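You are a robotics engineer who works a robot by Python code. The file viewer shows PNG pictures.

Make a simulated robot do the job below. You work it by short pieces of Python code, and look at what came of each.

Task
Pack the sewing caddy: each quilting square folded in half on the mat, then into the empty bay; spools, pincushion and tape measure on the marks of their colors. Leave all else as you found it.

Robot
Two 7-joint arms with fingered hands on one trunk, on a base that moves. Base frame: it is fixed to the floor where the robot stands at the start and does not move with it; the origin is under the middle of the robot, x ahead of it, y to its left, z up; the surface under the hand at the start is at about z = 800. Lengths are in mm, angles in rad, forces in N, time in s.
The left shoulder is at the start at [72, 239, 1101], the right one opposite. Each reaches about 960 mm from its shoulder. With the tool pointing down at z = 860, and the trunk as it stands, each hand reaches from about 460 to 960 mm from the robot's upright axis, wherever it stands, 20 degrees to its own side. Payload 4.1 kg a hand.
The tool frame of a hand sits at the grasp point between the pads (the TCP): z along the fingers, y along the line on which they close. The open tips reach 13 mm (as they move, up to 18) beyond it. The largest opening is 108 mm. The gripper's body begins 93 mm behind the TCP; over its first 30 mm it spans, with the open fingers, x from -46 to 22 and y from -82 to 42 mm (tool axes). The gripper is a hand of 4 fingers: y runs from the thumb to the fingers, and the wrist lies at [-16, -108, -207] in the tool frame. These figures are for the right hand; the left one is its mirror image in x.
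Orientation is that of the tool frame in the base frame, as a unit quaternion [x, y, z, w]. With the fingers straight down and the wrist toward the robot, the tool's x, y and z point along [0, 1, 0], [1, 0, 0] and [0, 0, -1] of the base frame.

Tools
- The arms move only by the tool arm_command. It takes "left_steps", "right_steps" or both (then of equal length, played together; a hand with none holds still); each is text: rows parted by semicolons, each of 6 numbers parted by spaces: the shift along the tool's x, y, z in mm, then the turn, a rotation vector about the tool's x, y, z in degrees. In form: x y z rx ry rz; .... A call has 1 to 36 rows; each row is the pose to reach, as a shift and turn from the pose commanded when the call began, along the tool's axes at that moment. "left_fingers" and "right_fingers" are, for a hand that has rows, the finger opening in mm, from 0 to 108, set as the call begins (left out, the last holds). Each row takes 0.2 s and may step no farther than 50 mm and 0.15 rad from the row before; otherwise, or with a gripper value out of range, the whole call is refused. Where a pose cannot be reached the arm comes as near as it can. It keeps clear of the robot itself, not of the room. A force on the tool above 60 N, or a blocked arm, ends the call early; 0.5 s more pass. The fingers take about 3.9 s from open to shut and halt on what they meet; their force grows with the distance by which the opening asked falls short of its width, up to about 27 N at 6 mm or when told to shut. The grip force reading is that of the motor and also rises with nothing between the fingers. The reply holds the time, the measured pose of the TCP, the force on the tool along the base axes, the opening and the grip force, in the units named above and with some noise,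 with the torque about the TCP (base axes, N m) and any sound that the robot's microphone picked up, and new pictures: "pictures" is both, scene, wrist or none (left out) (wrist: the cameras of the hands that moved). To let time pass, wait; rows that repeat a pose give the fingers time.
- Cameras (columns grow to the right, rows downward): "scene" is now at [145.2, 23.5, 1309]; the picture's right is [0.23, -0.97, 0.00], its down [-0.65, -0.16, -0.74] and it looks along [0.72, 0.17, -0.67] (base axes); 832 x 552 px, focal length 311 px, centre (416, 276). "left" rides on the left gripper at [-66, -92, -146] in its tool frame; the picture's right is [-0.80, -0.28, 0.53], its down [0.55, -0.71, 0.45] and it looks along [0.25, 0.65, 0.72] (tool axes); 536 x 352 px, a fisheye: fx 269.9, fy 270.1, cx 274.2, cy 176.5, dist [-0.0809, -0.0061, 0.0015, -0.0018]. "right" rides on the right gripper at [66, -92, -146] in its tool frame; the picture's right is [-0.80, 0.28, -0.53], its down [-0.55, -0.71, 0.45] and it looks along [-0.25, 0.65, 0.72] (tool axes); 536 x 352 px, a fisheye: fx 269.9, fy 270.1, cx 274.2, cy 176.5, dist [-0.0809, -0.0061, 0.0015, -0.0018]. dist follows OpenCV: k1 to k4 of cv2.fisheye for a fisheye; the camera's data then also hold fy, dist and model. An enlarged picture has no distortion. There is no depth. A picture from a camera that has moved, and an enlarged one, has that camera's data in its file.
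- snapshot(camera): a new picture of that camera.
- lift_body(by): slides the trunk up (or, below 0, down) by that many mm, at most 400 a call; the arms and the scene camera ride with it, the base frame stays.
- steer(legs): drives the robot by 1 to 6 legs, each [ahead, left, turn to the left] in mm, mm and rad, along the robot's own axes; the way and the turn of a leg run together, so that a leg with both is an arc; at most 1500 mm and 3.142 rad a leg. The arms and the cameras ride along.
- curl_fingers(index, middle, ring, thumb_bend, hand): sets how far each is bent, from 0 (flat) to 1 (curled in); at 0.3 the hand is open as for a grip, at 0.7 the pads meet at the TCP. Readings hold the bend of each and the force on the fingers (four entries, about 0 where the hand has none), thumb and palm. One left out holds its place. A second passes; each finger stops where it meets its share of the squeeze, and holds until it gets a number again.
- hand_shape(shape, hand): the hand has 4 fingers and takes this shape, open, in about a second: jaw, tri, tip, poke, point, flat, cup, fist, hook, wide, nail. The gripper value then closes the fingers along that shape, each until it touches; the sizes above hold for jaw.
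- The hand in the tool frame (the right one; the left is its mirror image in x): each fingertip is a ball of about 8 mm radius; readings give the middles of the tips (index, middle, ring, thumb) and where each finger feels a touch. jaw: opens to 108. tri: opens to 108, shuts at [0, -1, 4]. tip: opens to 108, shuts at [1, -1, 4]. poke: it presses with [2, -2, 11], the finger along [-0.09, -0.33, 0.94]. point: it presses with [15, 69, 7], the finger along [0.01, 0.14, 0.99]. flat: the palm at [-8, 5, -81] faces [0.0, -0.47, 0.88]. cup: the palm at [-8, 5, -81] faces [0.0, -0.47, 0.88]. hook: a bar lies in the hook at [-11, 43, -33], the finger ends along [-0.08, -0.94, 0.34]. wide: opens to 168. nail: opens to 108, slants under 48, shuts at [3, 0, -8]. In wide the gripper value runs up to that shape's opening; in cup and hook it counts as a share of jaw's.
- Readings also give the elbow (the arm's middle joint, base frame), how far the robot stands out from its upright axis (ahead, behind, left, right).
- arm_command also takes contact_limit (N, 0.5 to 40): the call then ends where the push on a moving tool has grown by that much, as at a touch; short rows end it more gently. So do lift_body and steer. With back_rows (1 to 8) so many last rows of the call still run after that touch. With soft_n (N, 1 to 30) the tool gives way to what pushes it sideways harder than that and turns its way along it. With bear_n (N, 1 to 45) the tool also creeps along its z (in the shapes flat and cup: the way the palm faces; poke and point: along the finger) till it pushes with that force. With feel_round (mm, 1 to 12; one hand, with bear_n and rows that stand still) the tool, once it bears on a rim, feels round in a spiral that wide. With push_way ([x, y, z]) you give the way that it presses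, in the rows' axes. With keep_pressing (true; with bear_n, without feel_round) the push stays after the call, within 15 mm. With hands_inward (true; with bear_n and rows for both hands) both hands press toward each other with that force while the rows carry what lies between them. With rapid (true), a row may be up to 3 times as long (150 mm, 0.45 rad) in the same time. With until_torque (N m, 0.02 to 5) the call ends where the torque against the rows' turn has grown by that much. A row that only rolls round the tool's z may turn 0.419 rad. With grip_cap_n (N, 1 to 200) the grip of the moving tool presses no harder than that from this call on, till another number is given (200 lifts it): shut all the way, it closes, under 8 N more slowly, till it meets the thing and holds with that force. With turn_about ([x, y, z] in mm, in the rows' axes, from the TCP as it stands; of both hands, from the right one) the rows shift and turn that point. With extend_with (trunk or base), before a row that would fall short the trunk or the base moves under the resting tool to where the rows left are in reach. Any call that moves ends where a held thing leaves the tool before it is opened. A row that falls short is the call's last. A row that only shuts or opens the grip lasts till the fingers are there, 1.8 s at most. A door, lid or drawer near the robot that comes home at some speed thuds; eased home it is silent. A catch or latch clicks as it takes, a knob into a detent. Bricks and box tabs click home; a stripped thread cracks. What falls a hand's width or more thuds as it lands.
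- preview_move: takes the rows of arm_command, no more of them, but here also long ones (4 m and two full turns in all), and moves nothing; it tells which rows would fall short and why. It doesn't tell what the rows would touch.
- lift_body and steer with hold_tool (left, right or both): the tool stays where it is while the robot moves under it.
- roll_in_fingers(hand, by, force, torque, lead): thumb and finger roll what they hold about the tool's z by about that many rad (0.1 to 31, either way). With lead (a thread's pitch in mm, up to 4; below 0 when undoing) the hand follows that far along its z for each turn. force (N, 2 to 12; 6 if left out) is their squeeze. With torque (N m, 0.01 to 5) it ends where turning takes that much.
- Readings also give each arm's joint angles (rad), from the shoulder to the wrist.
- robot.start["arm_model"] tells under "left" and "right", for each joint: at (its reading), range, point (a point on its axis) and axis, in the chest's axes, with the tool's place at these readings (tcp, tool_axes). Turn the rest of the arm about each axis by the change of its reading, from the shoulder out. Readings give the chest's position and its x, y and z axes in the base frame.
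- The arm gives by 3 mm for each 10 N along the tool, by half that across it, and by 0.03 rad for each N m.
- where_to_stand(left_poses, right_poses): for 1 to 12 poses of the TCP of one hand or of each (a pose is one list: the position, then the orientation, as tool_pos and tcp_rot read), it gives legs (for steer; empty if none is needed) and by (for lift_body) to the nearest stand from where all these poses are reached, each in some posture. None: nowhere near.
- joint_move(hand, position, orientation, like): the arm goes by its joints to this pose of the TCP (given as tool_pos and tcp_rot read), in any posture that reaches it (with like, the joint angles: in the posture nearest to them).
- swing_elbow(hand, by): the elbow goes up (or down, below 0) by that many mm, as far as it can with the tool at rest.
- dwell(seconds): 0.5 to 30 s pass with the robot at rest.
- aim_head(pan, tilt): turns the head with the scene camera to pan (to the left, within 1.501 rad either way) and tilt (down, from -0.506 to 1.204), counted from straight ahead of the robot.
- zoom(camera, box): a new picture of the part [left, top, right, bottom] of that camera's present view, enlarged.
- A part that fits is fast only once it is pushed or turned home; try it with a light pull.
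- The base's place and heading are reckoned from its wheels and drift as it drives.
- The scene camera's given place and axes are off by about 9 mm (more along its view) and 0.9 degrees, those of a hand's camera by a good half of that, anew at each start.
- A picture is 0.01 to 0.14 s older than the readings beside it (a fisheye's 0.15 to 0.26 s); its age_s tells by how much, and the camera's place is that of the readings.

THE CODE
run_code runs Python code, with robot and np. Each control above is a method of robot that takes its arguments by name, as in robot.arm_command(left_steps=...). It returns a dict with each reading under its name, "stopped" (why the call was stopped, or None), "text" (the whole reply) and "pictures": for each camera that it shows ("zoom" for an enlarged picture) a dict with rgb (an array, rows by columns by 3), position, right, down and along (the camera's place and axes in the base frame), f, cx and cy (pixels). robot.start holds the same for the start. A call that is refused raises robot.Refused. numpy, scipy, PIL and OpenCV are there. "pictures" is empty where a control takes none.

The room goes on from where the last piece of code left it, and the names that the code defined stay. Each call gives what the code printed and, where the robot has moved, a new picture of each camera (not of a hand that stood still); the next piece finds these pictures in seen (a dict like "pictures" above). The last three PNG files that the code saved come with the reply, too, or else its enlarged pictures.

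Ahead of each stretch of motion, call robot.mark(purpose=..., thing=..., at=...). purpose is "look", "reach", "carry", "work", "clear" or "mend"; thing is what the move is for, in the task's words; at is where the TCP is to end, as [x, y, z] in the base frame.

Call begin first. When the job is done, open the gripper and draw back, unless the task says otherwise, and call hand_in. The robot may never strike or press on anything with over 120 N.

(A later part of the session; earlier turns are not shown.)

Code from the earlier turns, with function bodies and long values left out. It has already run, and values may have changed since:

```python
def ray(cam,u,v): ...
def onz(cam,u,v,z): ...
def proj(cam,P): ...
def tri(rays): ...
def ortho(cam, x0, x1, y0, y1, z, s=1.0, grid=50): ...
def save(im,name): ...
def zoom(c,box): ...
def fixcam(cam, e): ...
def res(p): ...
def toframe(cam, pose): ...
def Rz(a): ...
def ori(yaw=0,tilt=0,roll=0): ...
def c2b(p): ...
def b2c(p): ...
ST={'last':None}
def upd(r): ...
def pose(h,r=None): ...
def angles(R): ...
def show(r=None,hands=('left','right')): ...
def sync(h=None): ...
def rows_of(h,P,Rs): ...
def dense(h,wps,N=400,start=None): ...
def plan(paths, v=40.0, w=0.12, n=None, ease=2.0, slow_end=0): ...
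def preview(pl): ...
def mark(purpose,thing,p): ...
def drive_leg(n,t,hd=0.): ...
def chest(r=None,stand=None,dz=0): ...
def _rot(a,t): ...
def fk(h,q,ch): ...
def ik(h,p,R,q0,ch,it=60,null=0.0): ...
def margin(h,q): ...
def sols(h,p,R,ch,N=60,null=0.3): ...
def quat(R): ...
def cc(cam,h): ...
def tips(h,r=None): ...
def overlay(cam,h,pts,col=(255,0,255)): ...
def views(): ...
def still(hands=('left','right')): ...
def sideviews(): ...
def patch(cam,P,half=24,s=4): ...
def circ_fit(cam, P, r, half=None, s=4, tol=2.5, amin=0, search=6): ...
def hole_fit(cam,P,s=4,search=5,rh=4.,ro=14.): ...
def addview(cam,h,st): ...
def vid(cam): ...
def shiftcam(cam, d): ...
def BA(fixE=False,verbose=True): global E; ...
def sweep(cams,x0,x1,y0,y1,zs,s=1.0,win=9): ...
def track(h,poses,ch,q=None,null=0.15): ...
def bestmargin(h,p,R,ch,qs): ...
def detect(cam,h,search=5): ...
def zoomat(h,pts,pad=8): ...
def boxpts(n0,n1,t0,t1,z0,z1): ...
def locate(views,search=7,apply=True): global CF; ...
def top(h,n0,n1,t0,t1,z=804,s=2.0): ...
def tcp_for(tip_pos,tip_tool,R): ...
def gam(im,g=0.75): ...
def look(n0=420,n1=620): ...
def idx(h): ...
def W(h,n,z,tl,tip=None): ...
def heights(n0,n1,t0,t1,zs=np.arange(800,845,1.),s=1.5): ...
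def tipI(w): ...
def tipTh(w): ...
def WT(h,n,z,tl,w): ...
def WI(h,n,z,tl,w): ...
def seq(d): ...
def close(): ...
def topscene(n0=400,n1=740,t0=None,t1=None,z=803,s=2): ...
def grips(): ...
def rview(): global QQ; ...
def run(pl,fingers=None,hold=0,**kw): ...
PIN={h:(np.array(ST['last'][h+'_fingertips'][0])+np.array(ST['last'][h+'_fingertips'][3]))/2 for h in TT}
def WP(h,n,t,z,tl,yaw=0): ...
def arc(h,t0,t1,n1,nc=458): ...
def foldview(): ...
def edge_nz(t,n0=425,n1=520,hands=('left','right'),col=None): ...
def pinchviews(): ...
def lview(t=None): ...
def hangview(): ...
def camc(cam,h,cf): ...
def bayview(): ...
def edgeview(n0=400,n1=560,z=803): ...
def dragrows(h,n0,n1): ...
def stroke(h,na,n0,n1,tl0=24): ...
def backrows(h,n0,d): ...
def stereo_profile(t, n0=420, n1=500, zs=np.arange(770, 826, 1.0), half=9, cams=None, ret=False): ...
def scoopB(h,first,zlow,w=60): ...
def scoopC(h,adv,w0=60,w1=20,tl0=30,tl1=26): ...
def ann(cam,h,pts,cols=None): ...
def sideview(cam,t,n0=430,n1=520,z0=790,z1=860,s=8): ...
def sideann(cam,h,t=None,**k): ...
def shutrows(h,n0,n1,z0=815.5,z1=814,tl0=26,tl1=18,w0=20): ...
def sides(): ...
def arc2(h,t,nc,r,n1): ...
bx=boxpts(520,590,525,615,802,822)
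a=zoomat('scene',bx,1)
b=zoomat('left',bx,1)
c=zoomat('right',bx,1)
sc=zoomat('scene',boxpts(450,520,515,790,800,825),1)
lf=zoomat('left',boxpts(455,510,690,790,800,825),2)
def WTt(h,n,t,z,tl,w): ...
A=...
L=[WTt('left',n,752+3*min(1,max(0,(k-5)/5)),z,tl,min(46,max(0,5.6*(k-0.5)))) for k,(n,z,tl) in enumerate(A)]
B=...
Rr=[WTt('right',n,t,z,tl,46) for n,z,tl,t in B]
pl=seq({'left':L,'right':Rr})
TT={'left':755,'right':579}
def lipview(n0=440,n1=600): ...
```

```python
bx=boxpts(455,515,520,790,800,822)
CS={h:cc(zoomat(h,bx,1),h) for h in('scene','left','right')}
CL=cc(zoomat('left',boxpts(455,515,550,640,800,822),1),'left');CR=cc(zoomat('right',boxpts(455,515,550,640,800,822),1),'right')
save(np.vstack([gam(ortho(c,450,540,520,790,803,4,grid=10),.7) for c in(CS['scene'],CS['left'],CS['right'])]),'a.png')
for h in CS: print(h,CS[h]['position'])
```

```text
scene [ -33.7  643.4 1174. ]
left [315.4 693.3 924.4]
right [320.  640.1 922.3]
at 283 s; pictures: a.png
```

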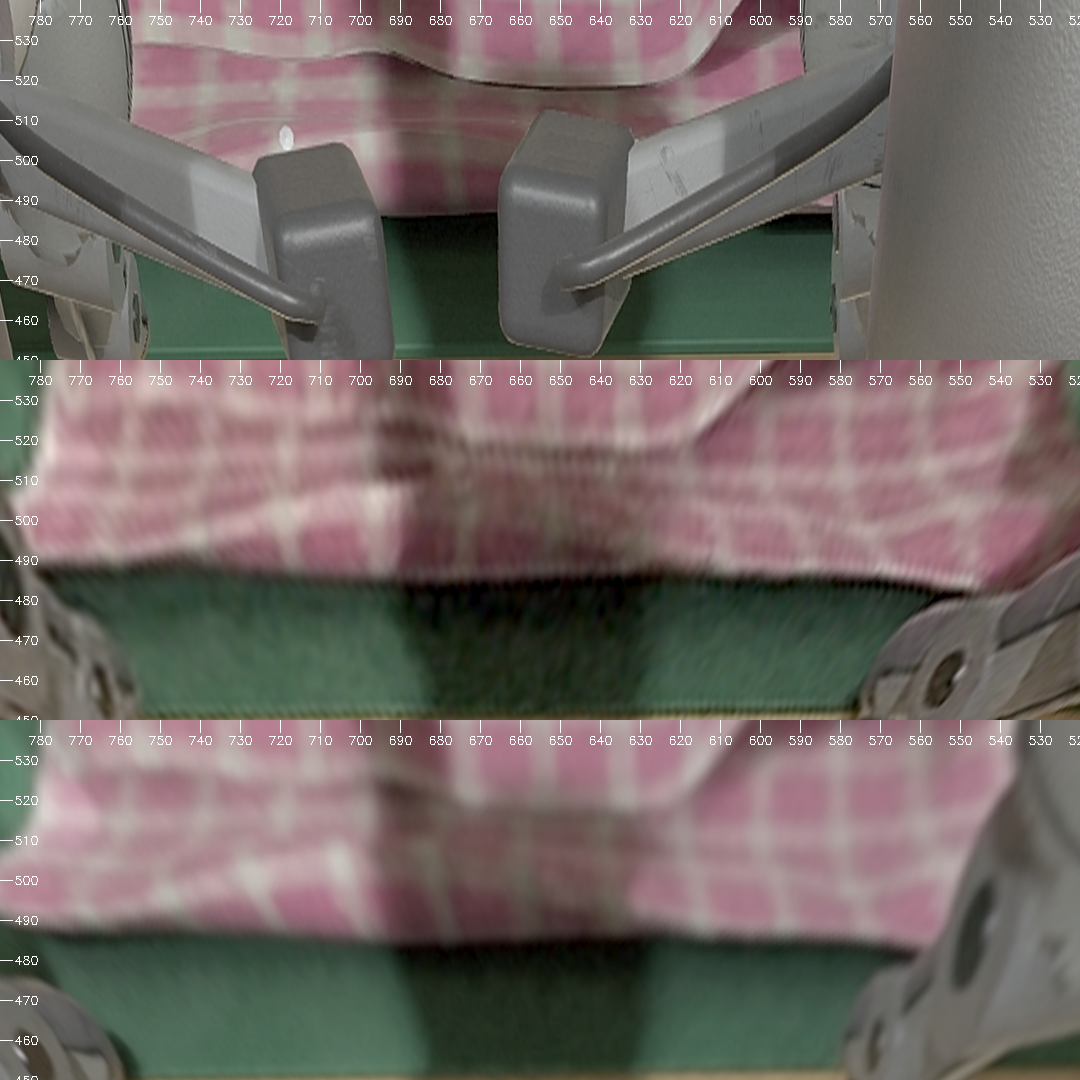

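```python
def lipin(h,n0,n1,w=46):
    A=[(n0+3,816.3,28),(n0+8,815.3,28),(n0+13,814.2,28),(n1-7,813.9,28),(n1-3,813.9,28),(n1-1,814.2,28),(n1,814.5,28)]
    return [WT(h,n,z,tl,w) for n,z,tl in A]
pl=seq({'left':lipin('left',445,470),'right':lipin('right',449,472)})
mark('reach','pink quilting square',pl['left'][0][-1])
r=run(pl);show()
for h in TT: print(tips(h)[[0,3]])
lipview()
```

```text
t 285.1 stopped None base [-200.2  648.3] 0.001 chest z 940.5
left [495.4 755.6 830.9] [-0.2 28.1  0.2] F [-0.7 -0.2 -2.1] w 46.2 g 0.1 ff [0.0, 0.1, 0.0, 0.0, 0.2, 0.1] elbow [ 206.4 1082.5 1049. ]
    tips [[0.3, 31.0, 4.5], [8.2, -4.3, -51.1], [27.5, -8.3, -59.9], [2.9, -31.1, 2.8]] q [1.625, 0.984, -1.377, 1.963, -2.512, 1.283, -1.602]
right [498.  579.  831.1] [-0.  27.8  0.2] F [-2.4  0.6  0.1] w 46.2 g 0.1 ff [0.0, 0.1, 0.0, 0.0, 0.6, 0.0] elbow [ 227.5  245.2 1044. ]
    tips [[0.2, 31.7, 4.1], [-8.6, -4.7, -50.9], [-26.6, -8.5, -59.6], [-3.2, -31.4, 3.1]] q [1.632, 0.887, -1.354, 1.915, -2.51, 1.342, -1.59]
[[524.8 755.8 841.5]
 [469.2 758.6 813.8]]
[[528.  579.2 842.2]
 [471.7 575.8 813.7]]
at 285 s; pictures: scene, right, left, c.png, b.png, a.png
```

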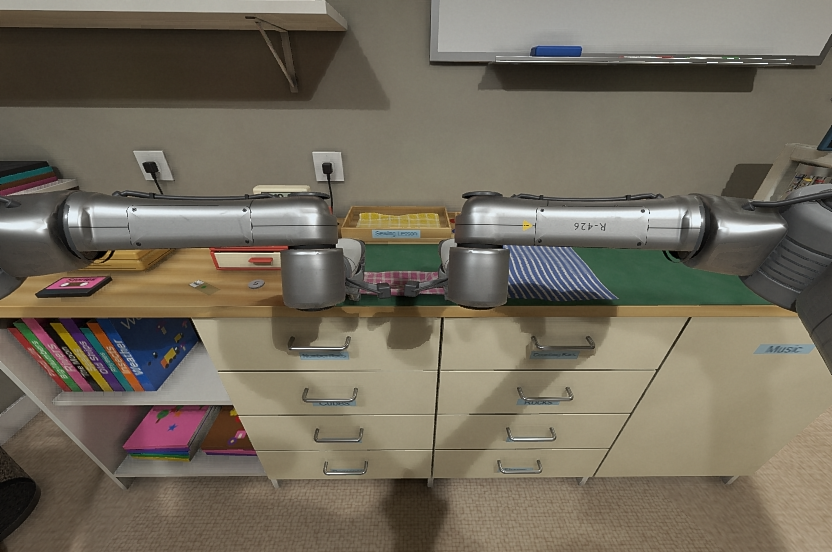

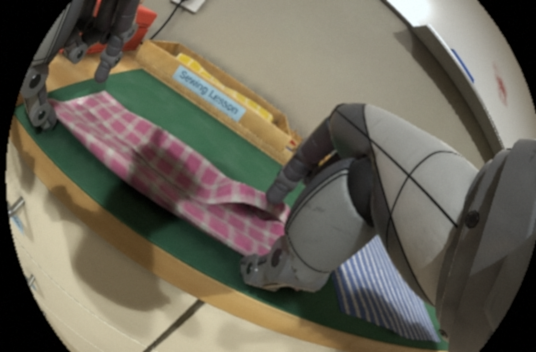

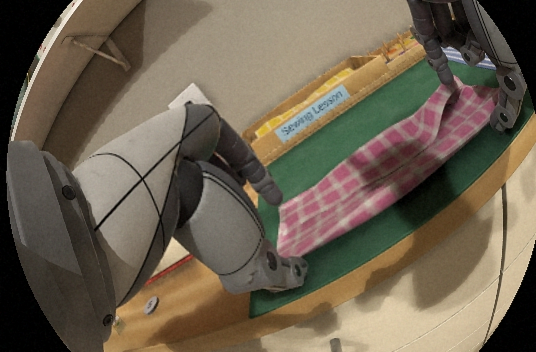

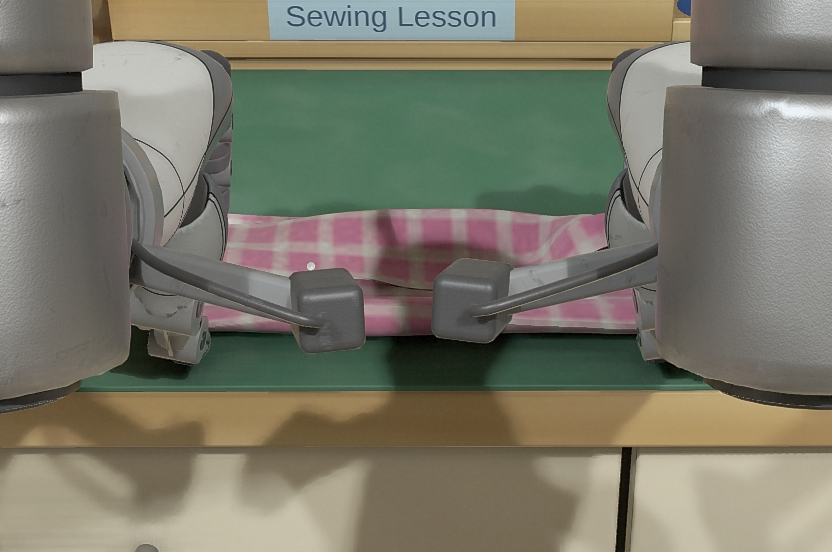

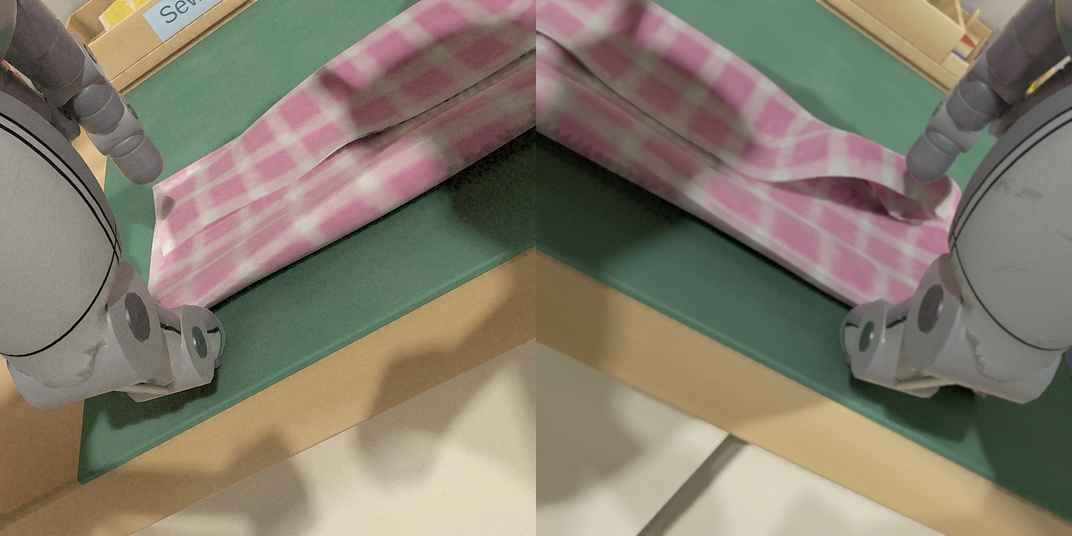

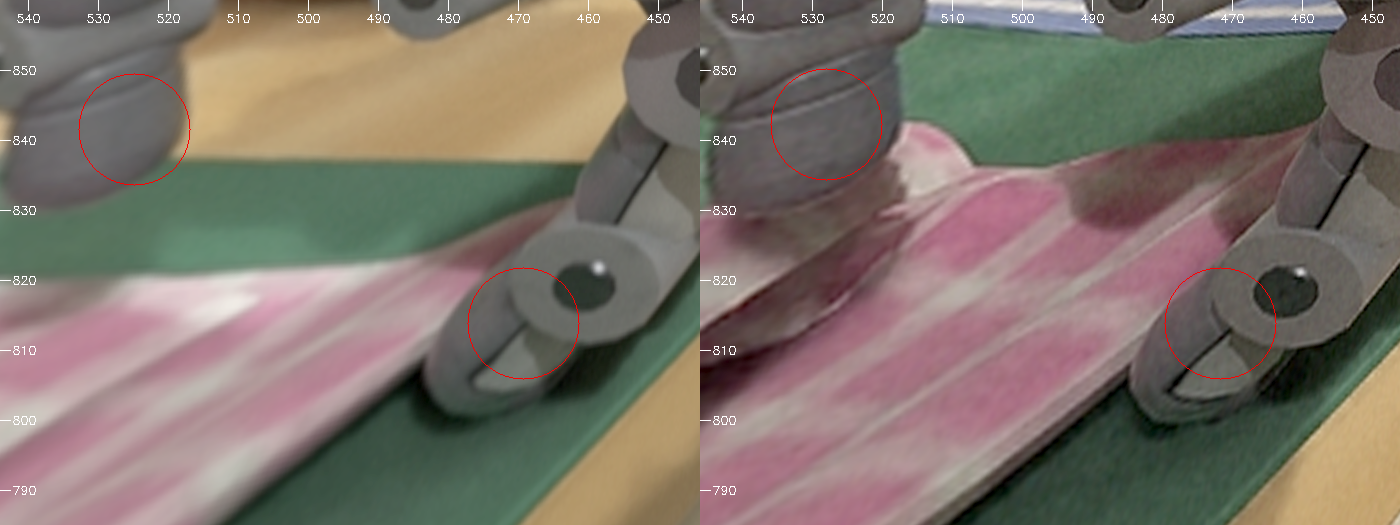

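```python
def liproll(h,n0,n1,w0=46,w1=20):
    d=n1-n0;A=[(.08,816,28),(.22,818.5,28),(.42,820,28),(.64,819.5,27.5),(.84,817.5,27),(.96,815.5,26),(1,814.8,26)]
    return [WT(h,n0+d*s,z,tl,max(w1,w0-5.6*(k+0.5))) for k,(s,z,tl) in enumerate(A)]
pl=seq({'left':liproll('left',470,485),'right':liproll('right',472,487)})
mark('reach','pink quilting square',pl['left'][0][-1])
r=run(pl,fingers=20);show()
for h in TT: print(tips(h)[[0,3]])
lipview()
```

```text
t 287.8 stopped None base [-200.2  648.3] 0.001 chest z 940.5
left [499.5 755.9 825.1] [-0.2 26.2  0.2] F [-0.7  0.1 -2.5] w 18.8 g 0.0 ff [0.0, 0.0, 0.0, 0.1, 0.1, 0.1] elbow [ 207.9 1080.8 1048. ]
    tips [[-1.1, 17.6, 4.1], [8.2, -4.3, -51.1], [27.5, -8.3, -59.9], [0.3, -17.7, 2.8]] q [1.623, 0.977, -1.381, 1.929, -2.478, 1.26, -1.627]
right [502.1 578.6 824.5] [-0.1 25.9  0.2] F [-1.3  0.4  0.3] w 22.0 g 0.1 ff [0.0, 0.0, 0.0, 0.0, 0.1, 0.1] elbow [ 229.1  246.6 1042. ]
    tips [[-0.3, 17.0, 3.7], [-8.4, -4.0, -50.1], [-26.6, -8.5, -59.6], [-1.3, -18.2, 3.2]] q [1.627, 0.881, -1.356, 1.881, -2.48, 1.319, -1.614]
[[517.1 754.8 829.2]
 [484.9 756.3 814.8]]
[[519.  578.3 828.6]
 [487.1 577.3 813.7]]
at 288 s; pictures: scene, right, left, c.png, b.png, a.png
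```

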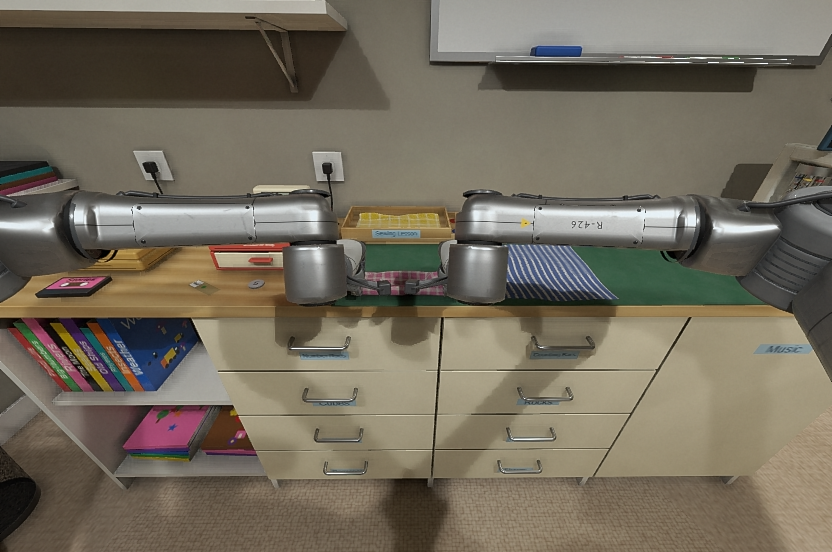

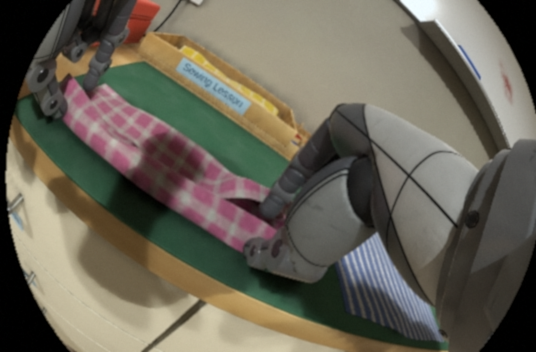

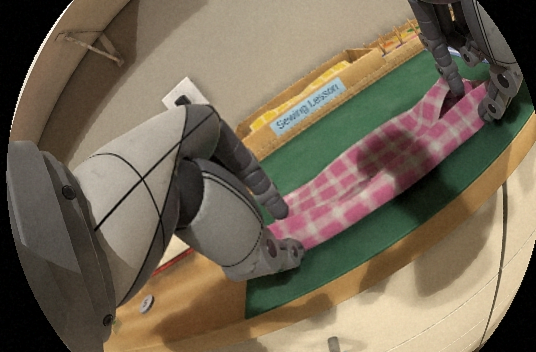

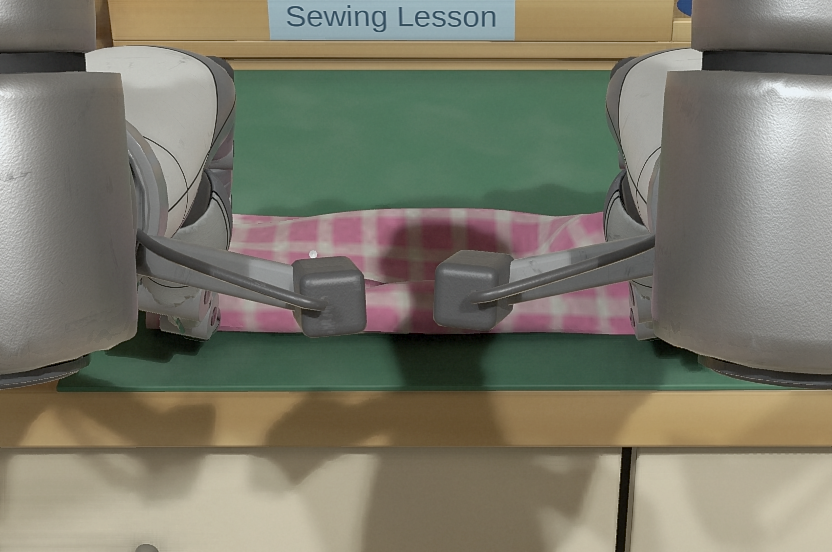

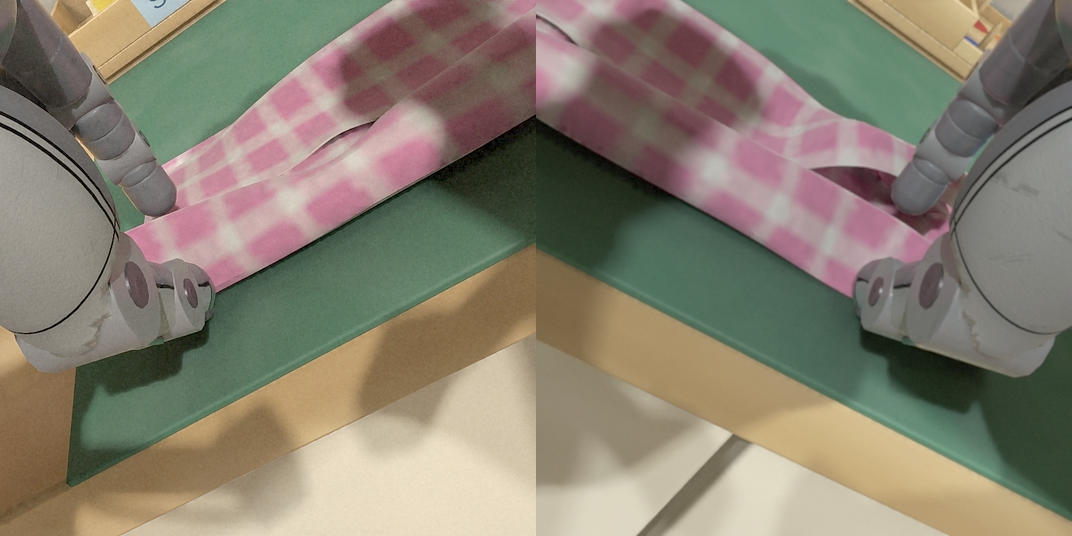

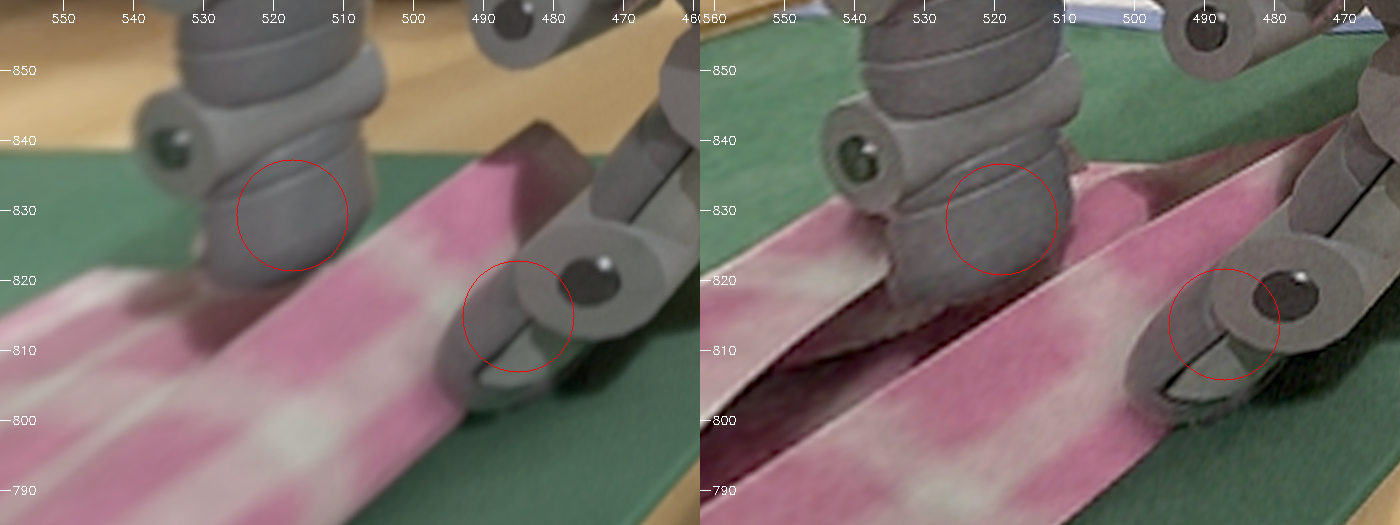

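```python
def shut2(h,n0,n1,w0=20):
    A=[(0,814.5,20),(.1,814.2,13),(.4,814,9),(.8,813.8,9),(1,813.8,10),(1,813.8,11),(1,813.8,11)]
    return [WT(h,n0+(n1-n0)*s,z,tl,max(0,w0-5.6*(k+0.5))) for k,(s,z,tl) in enumerate(A)]
pl=seq({'left':shut2('left',485,487),'right':shut2('right',487,489)})
mark('reach','pink quilting square',pl['left'][0][-1])
r=run(pl,fingers=0,grip_cap_n=10);show()
for h in TT: print(tips(h)[[0,3]])
lipview()
```

```text
t 289.8 stopped None base [-200.2  648.3] 0.001 chest z 940.6
left [493.6 755.2 818.9] [-0.  11.2  0. ] F [-0.9 -1.9  3.9] w 0.0 g 10.4 ff [0.0, 0.0, 0.1, 0.0, 1.9, 0.0] elbow [ 210.9 1072.1 1056. ]
    tips [[-1.1, 7.2, 5.2], [8.9, -4.2, -56.1], [27.6, -7.1, -65.5], [-0.8, -7.8, 3.7]] q [1.649, 0.962, -1.374, 1.744, -2.131, 1.206, -1.857]
right [496.5 579.1 819.3] [-0.2 11.1 -0.1] F [ 2.4 -0.7  3.7] w 0.0 g 9.8 ff [0.0, 0.0, 0.0, 0.0, 3.2, 0.0] elbow [ 231.1  254.5 1048. ]
    tips [[0.7, 6.3, 4.9], [-8.8, -3.3, -55.3], [-26.8, -8.0, -62.5], [1.3, -9.3, 4.3]] q [1.648, 0.866, -1.337, 1.696, -2.154, 1.271, -1.834]
[[501.7 754.1 815.2]
 [486.7 754.4 813.8]]
[[503.6 579.8 815.7]
 [488.2 580.5 813.3]]
at 290 s; pictures: scene, right, left, c.png, b.png, a.png
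```

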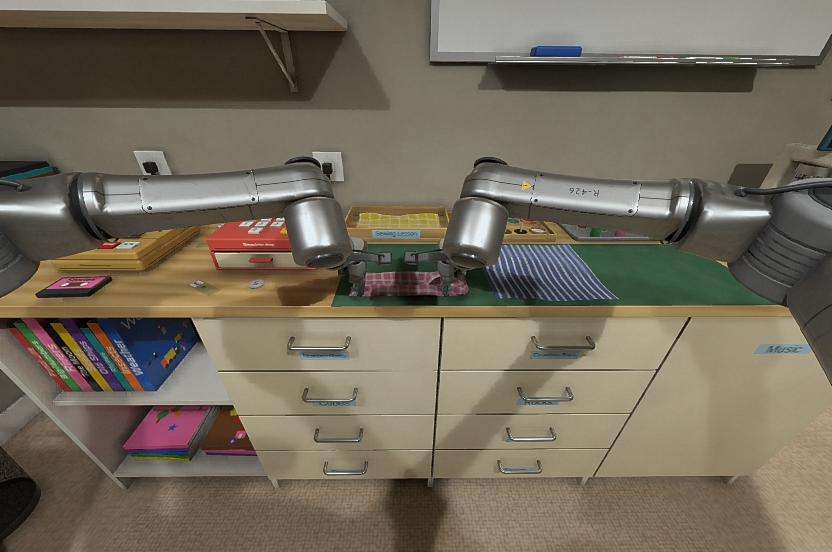

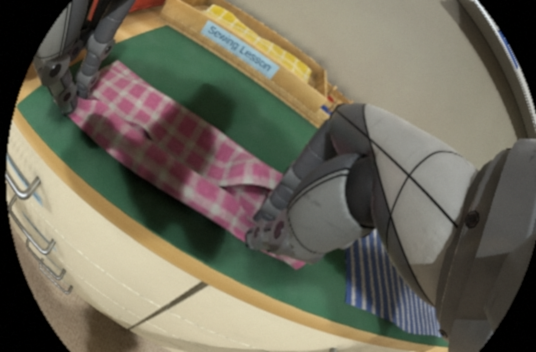

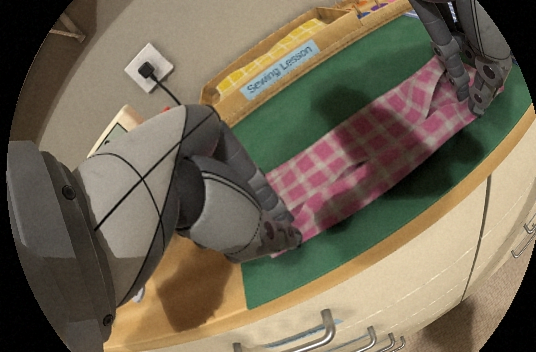

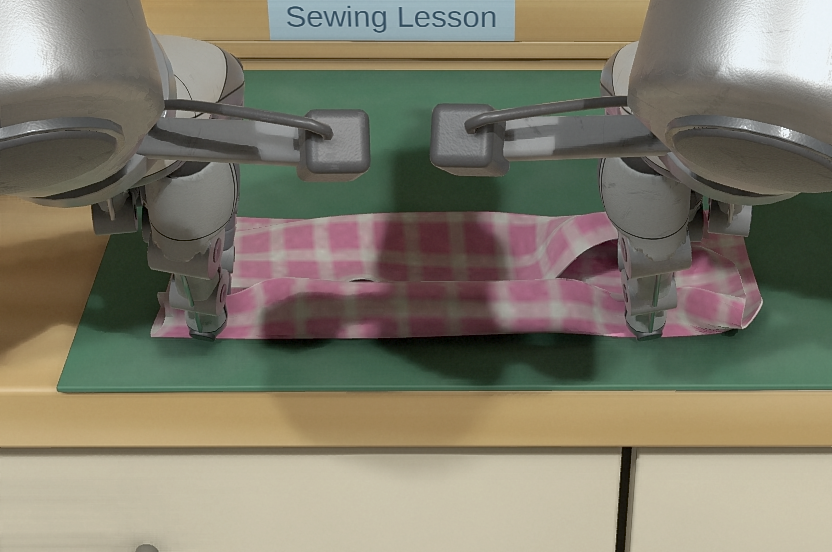

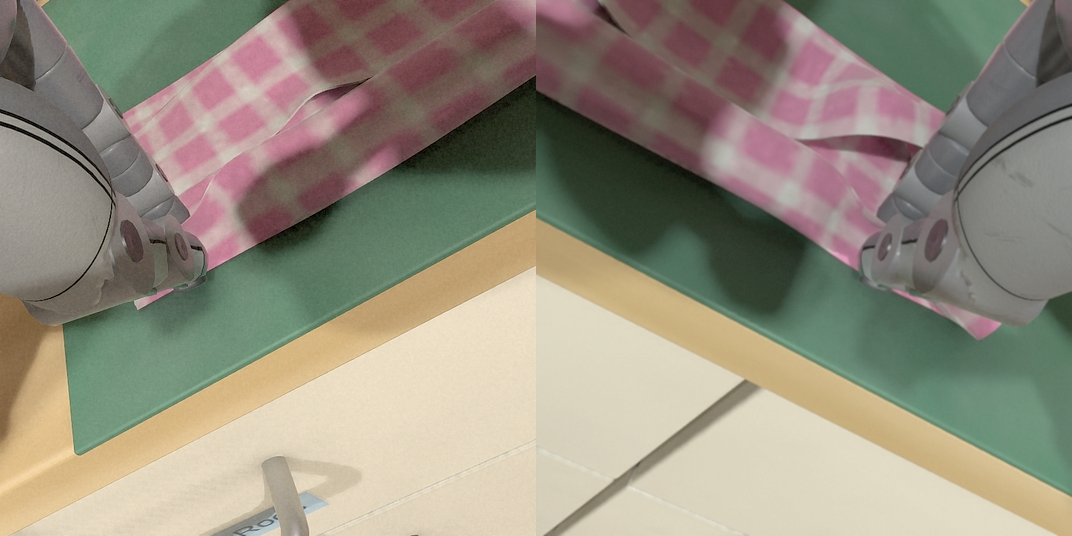

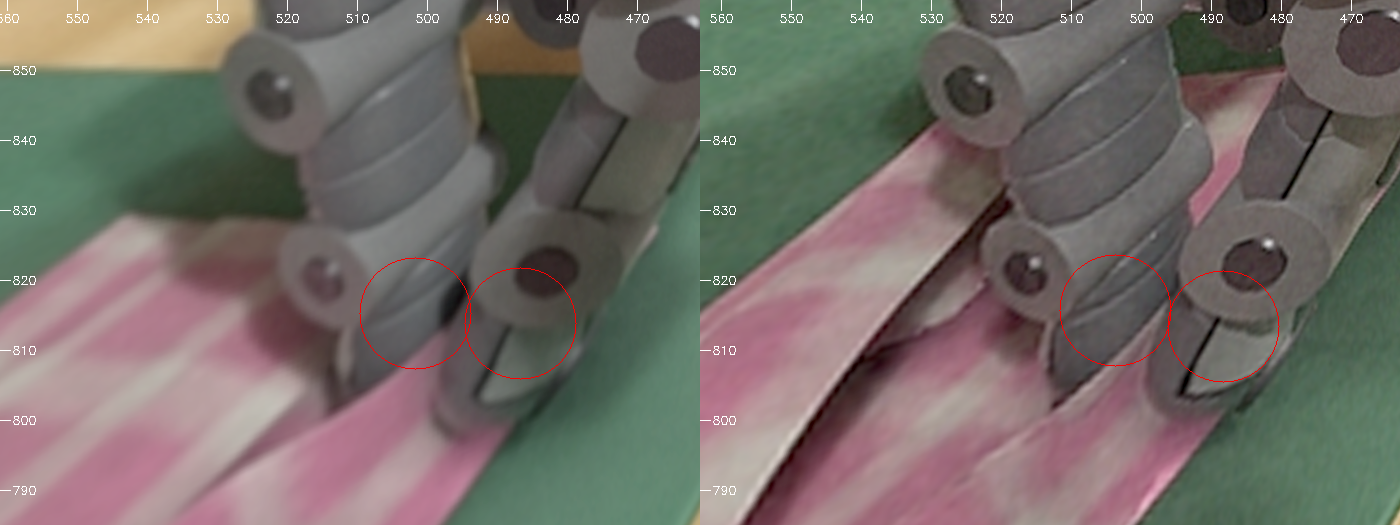

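```python
for h in TT: PIN[h]=np.array(ST['last'][h+'_fingertips'])[[0,3]].mean(0)
tp={'left':754,'right':580.5}
pl=plan({h:[WP(h,n,tp[h],z,tl) for n,z,tl in [(495,825,11),(497,850,10)]] for h in TT},v=9,ease=1.5)
mark('mend','pink quilting square',pl['left'][0][-1])
r=run(pl);show();lipview()
```

```text
t 291.9 stopped None base [-200.2  648.3] 0.001 chest z 940.5
left [496.  755.1 854.9] [ 0.1 10.3 -0.1] F [ 0.  -0.5 -0.1] w 0.0 g 10.3 ff [0.0, 0.0, 0.0, 0.1, 0.1, 0.0] elbow [ 206.1 1070.8 1072. ]
    tips [[-2.1, 6.7, 5.6], [9.1, -3.0, -62.6], [27.2, -3.5, -71.3], [-0.7, -8.8, 4.3]] q [1.695, 0.972, -1.347, 1.7, -2.047, 1.229, -1.932]
right [497.8 579.2 854.4] [-0.2 10.  -0.1] F [-0.8 -0.1 -0.8] w 0.0 g 9.8 ff [0.0, 0.1, 0.1, 0.0, 0.0, 0.0] elbow [ 227.4  255.9 1065. ]
    tips [[2.7, 4.8, 5.7], [-9.1, -3.1, -64.0], [-27.2, -4.8, -71.0], [1.3, -10.4, 3.6]] q [1.693, 0.876, -1.311, 1.656, -2.073, 1.295, -1.902]
at 295 s; pictures: scene, right, left, c.png, b.png, a.png
```

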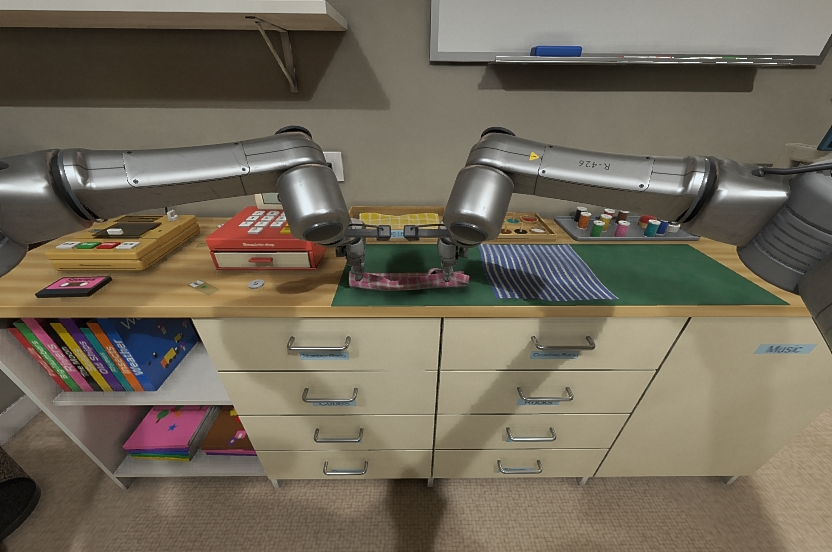

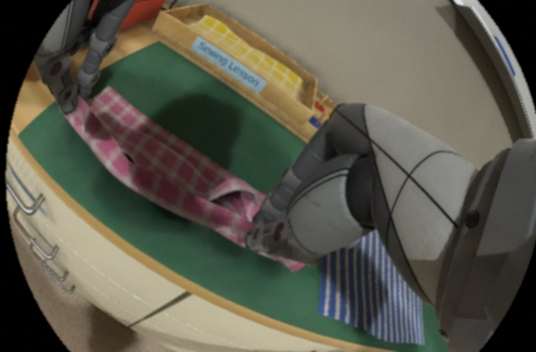

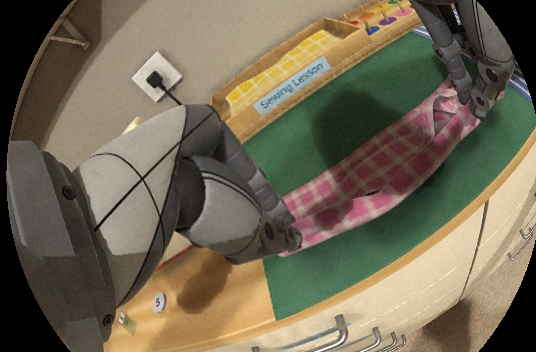

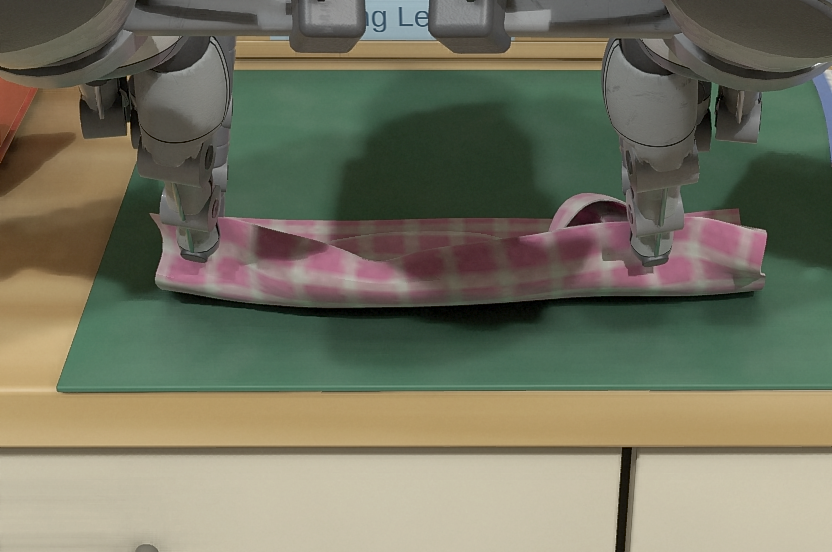

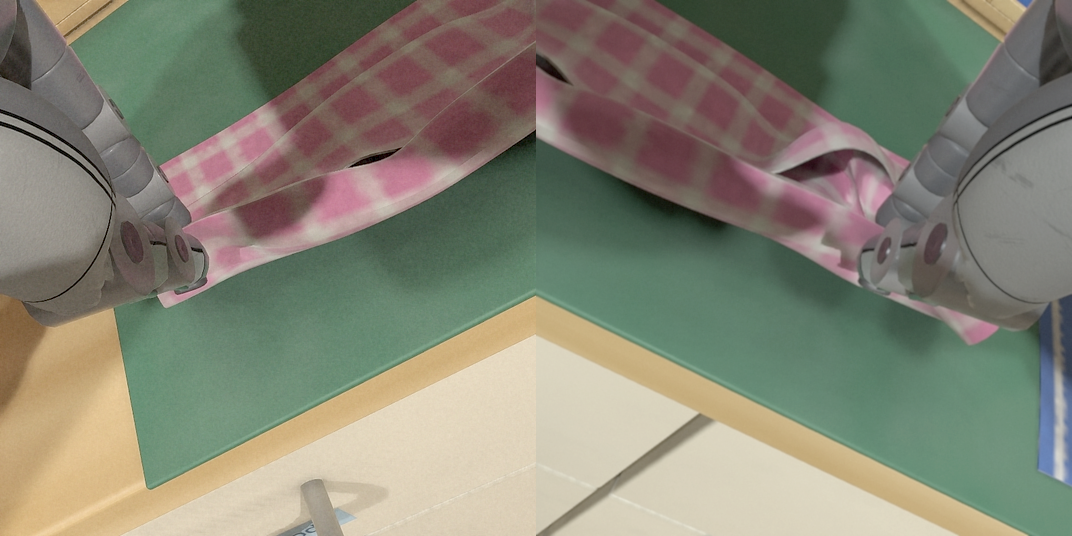

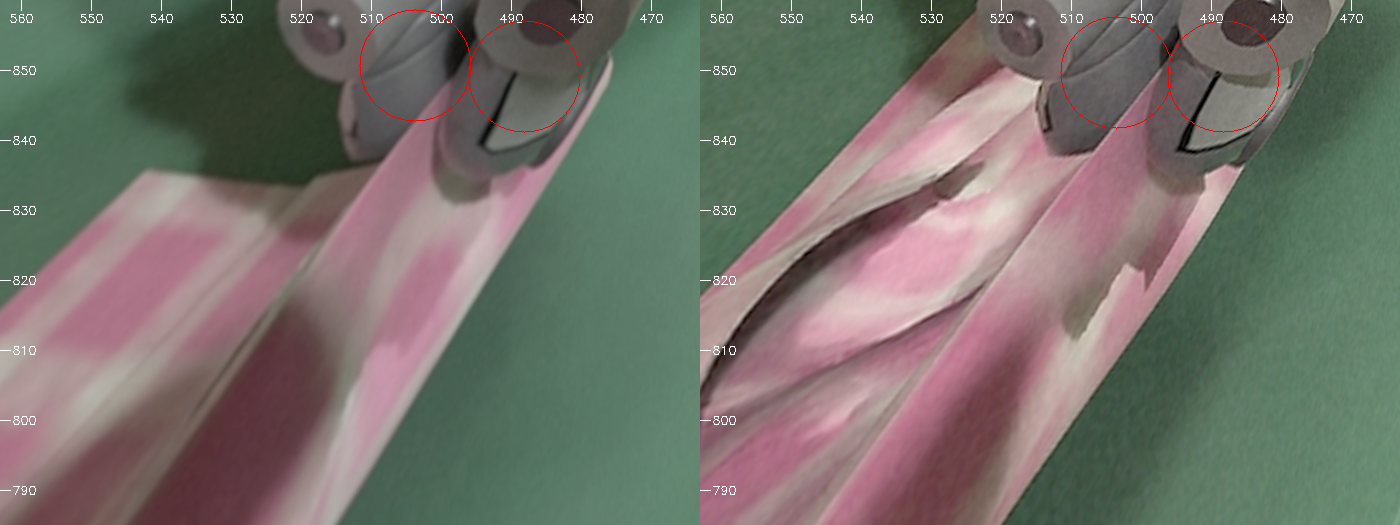

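```python
pl=plan({h:[WP(h,n,tp[h],z,tl) for n,z,tl in [(512,895,7),(545,945,3)]] for h in TT},v=15,ease=1.5)
mark('mend','pink quilting square',pl['left'][0][-1])
r=run(pl);show();hangview()
```

```text
t 297.2 stopped None base [-200.2  648.3] 0.001 chest z 940.5
left [544.5 755.  949.9] [-0.1  3.3 -0.1] F [-0.9  1.  -2.2] w 0.0 g 10.1 ff [0.0, 0.1, 0.1, 0.1, 0.0, 0.0] elbow [ 217.3 1031.  1101. ]
    tips [[-2.1, 6.7, 5.6], [9.1, -3.0, -62.6], [27.2, -3.5, -71.3], [-0.7, -8.8, 4.3]] q [1.796, 0.88, -1.285, 1.29, -1.787, 1.309, -2.306]
right [546.1 579.2 949.1] [-0.1  3.3 -0.1] F [-1.1  0.7 -1.9] w 0.0 g 9.7 ff [0.1, 0.0, 0.0, 0.1, 0.0, 0.1] elbow [ 232.9  294.6 1097. ]
    tips [[2.7, 4.8, 5.7], [-9.1, -3.1, -64.0], [-27.2, -4.8, -71.0], [1.3, -10.4, 3.6]] q [1.798, 0.792, -1.246, 1.248, -1.834, 1.354, -2.267]
at 299 s; pictures: scene, right, left, c.png, a.png
```

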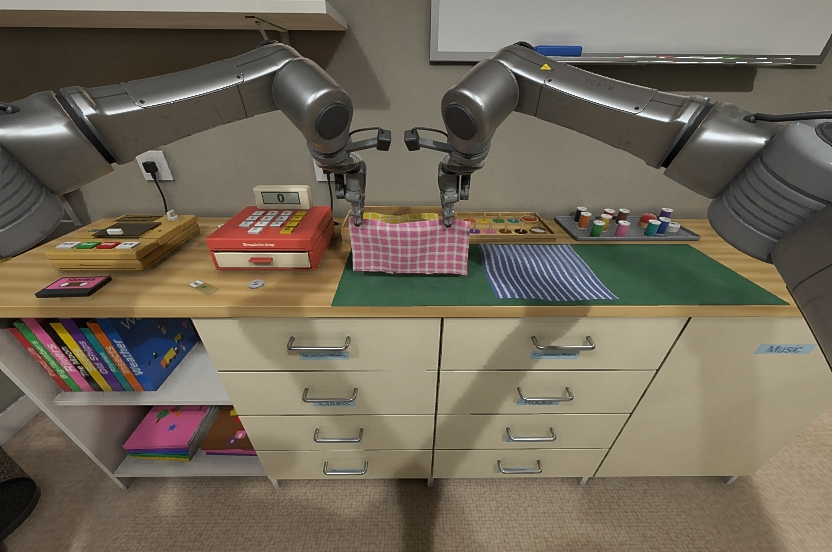

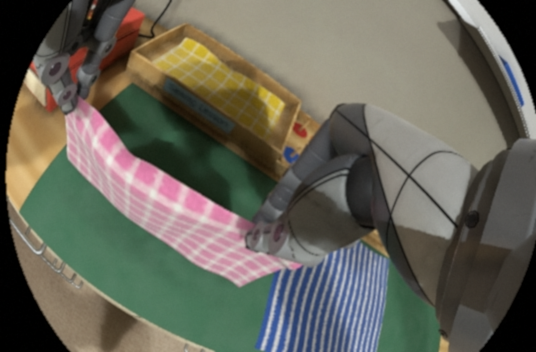

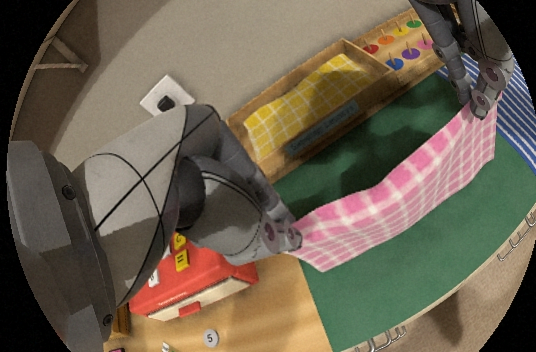

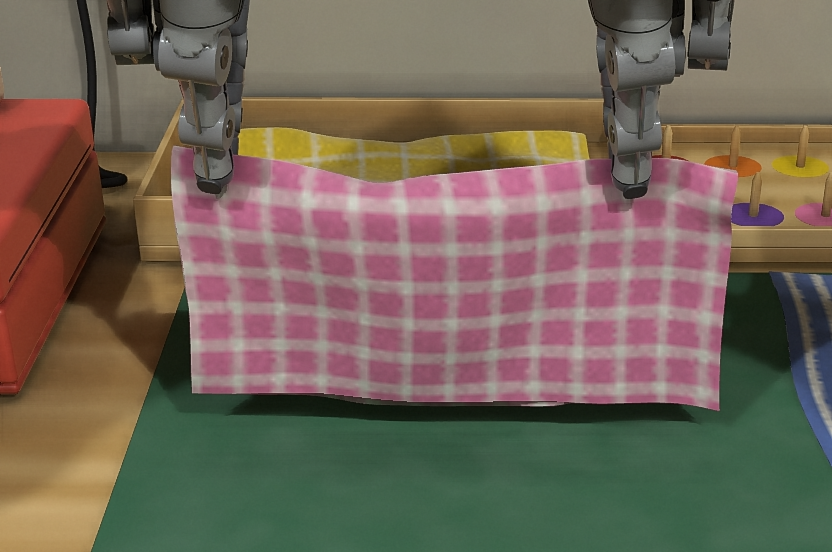

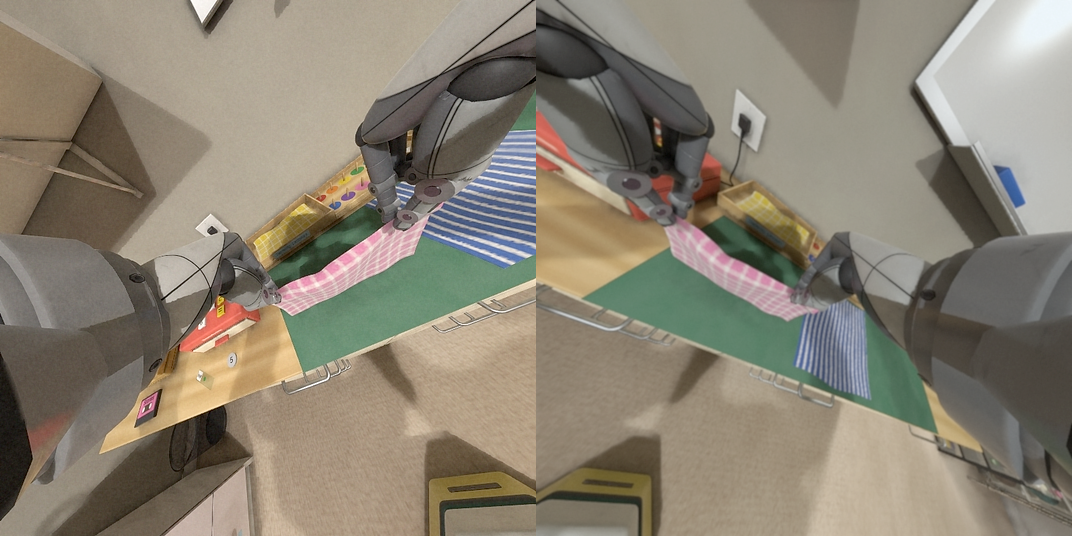

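```python
A=[(572,944,3),(588,934,3),(587,921,3),(577,909,4),(556,895,6),(525,872,9),(498,845,12),(483,822,14),(481,817,14)]
pl=plan({h:[WP(h,n,tp[h],z,tl) for n,z,tl in A] for h in TT},v=15,slow_end=1)
print(len(pl['left'][0]))
mark('mend','pink quilting square',pl['left'][0][-1])
r=run(pl);show();lipview()
```

```text
17
t 302.8 stopped None base [-200.2  648.3] 0.001 chest z 939.9
left [479.2 755.5 821.4] [ 0.1 14.  -0.1] F [-1.1  0.4 -0.4] w 0.0 g 9.8 ff [0.0, 0.0, 0.1, 0.0, 0.1, 0.1] elbow [ 204.5 1077.8 1064. ]
    tips [[-2.1, 6.7, 5.6], [9.1, -3.0, -62.6], [27.2, -3.5, -71.3], [-0.5, -8.2, 4.3]] q [1.674, 0.986, -1.4, 1.836, -2.189, 1.22, -1.768]
right [481.3 579.1 821.2] [-0.2 13.8  0.2] F [0.8 0.4 0.9] w 0.0 g 10.1 ff [0.0, 0.0, 0.0, 0.0, 0.0, 0.0] elbow [ 226.3  247.7 1053. ]
    tips [[2.7, 4.8, 5.7], [-9.1, -3.1, -64.0], [-27.2, -4.8, -71.0], [1.3, -10.4, 3.6]] q [1.66, 0.888, -1.347, 1.791, -2.206, 1.293, -1.751]
at 305 s; pictures: scene, right, left, c.png, b.png, a.png
```

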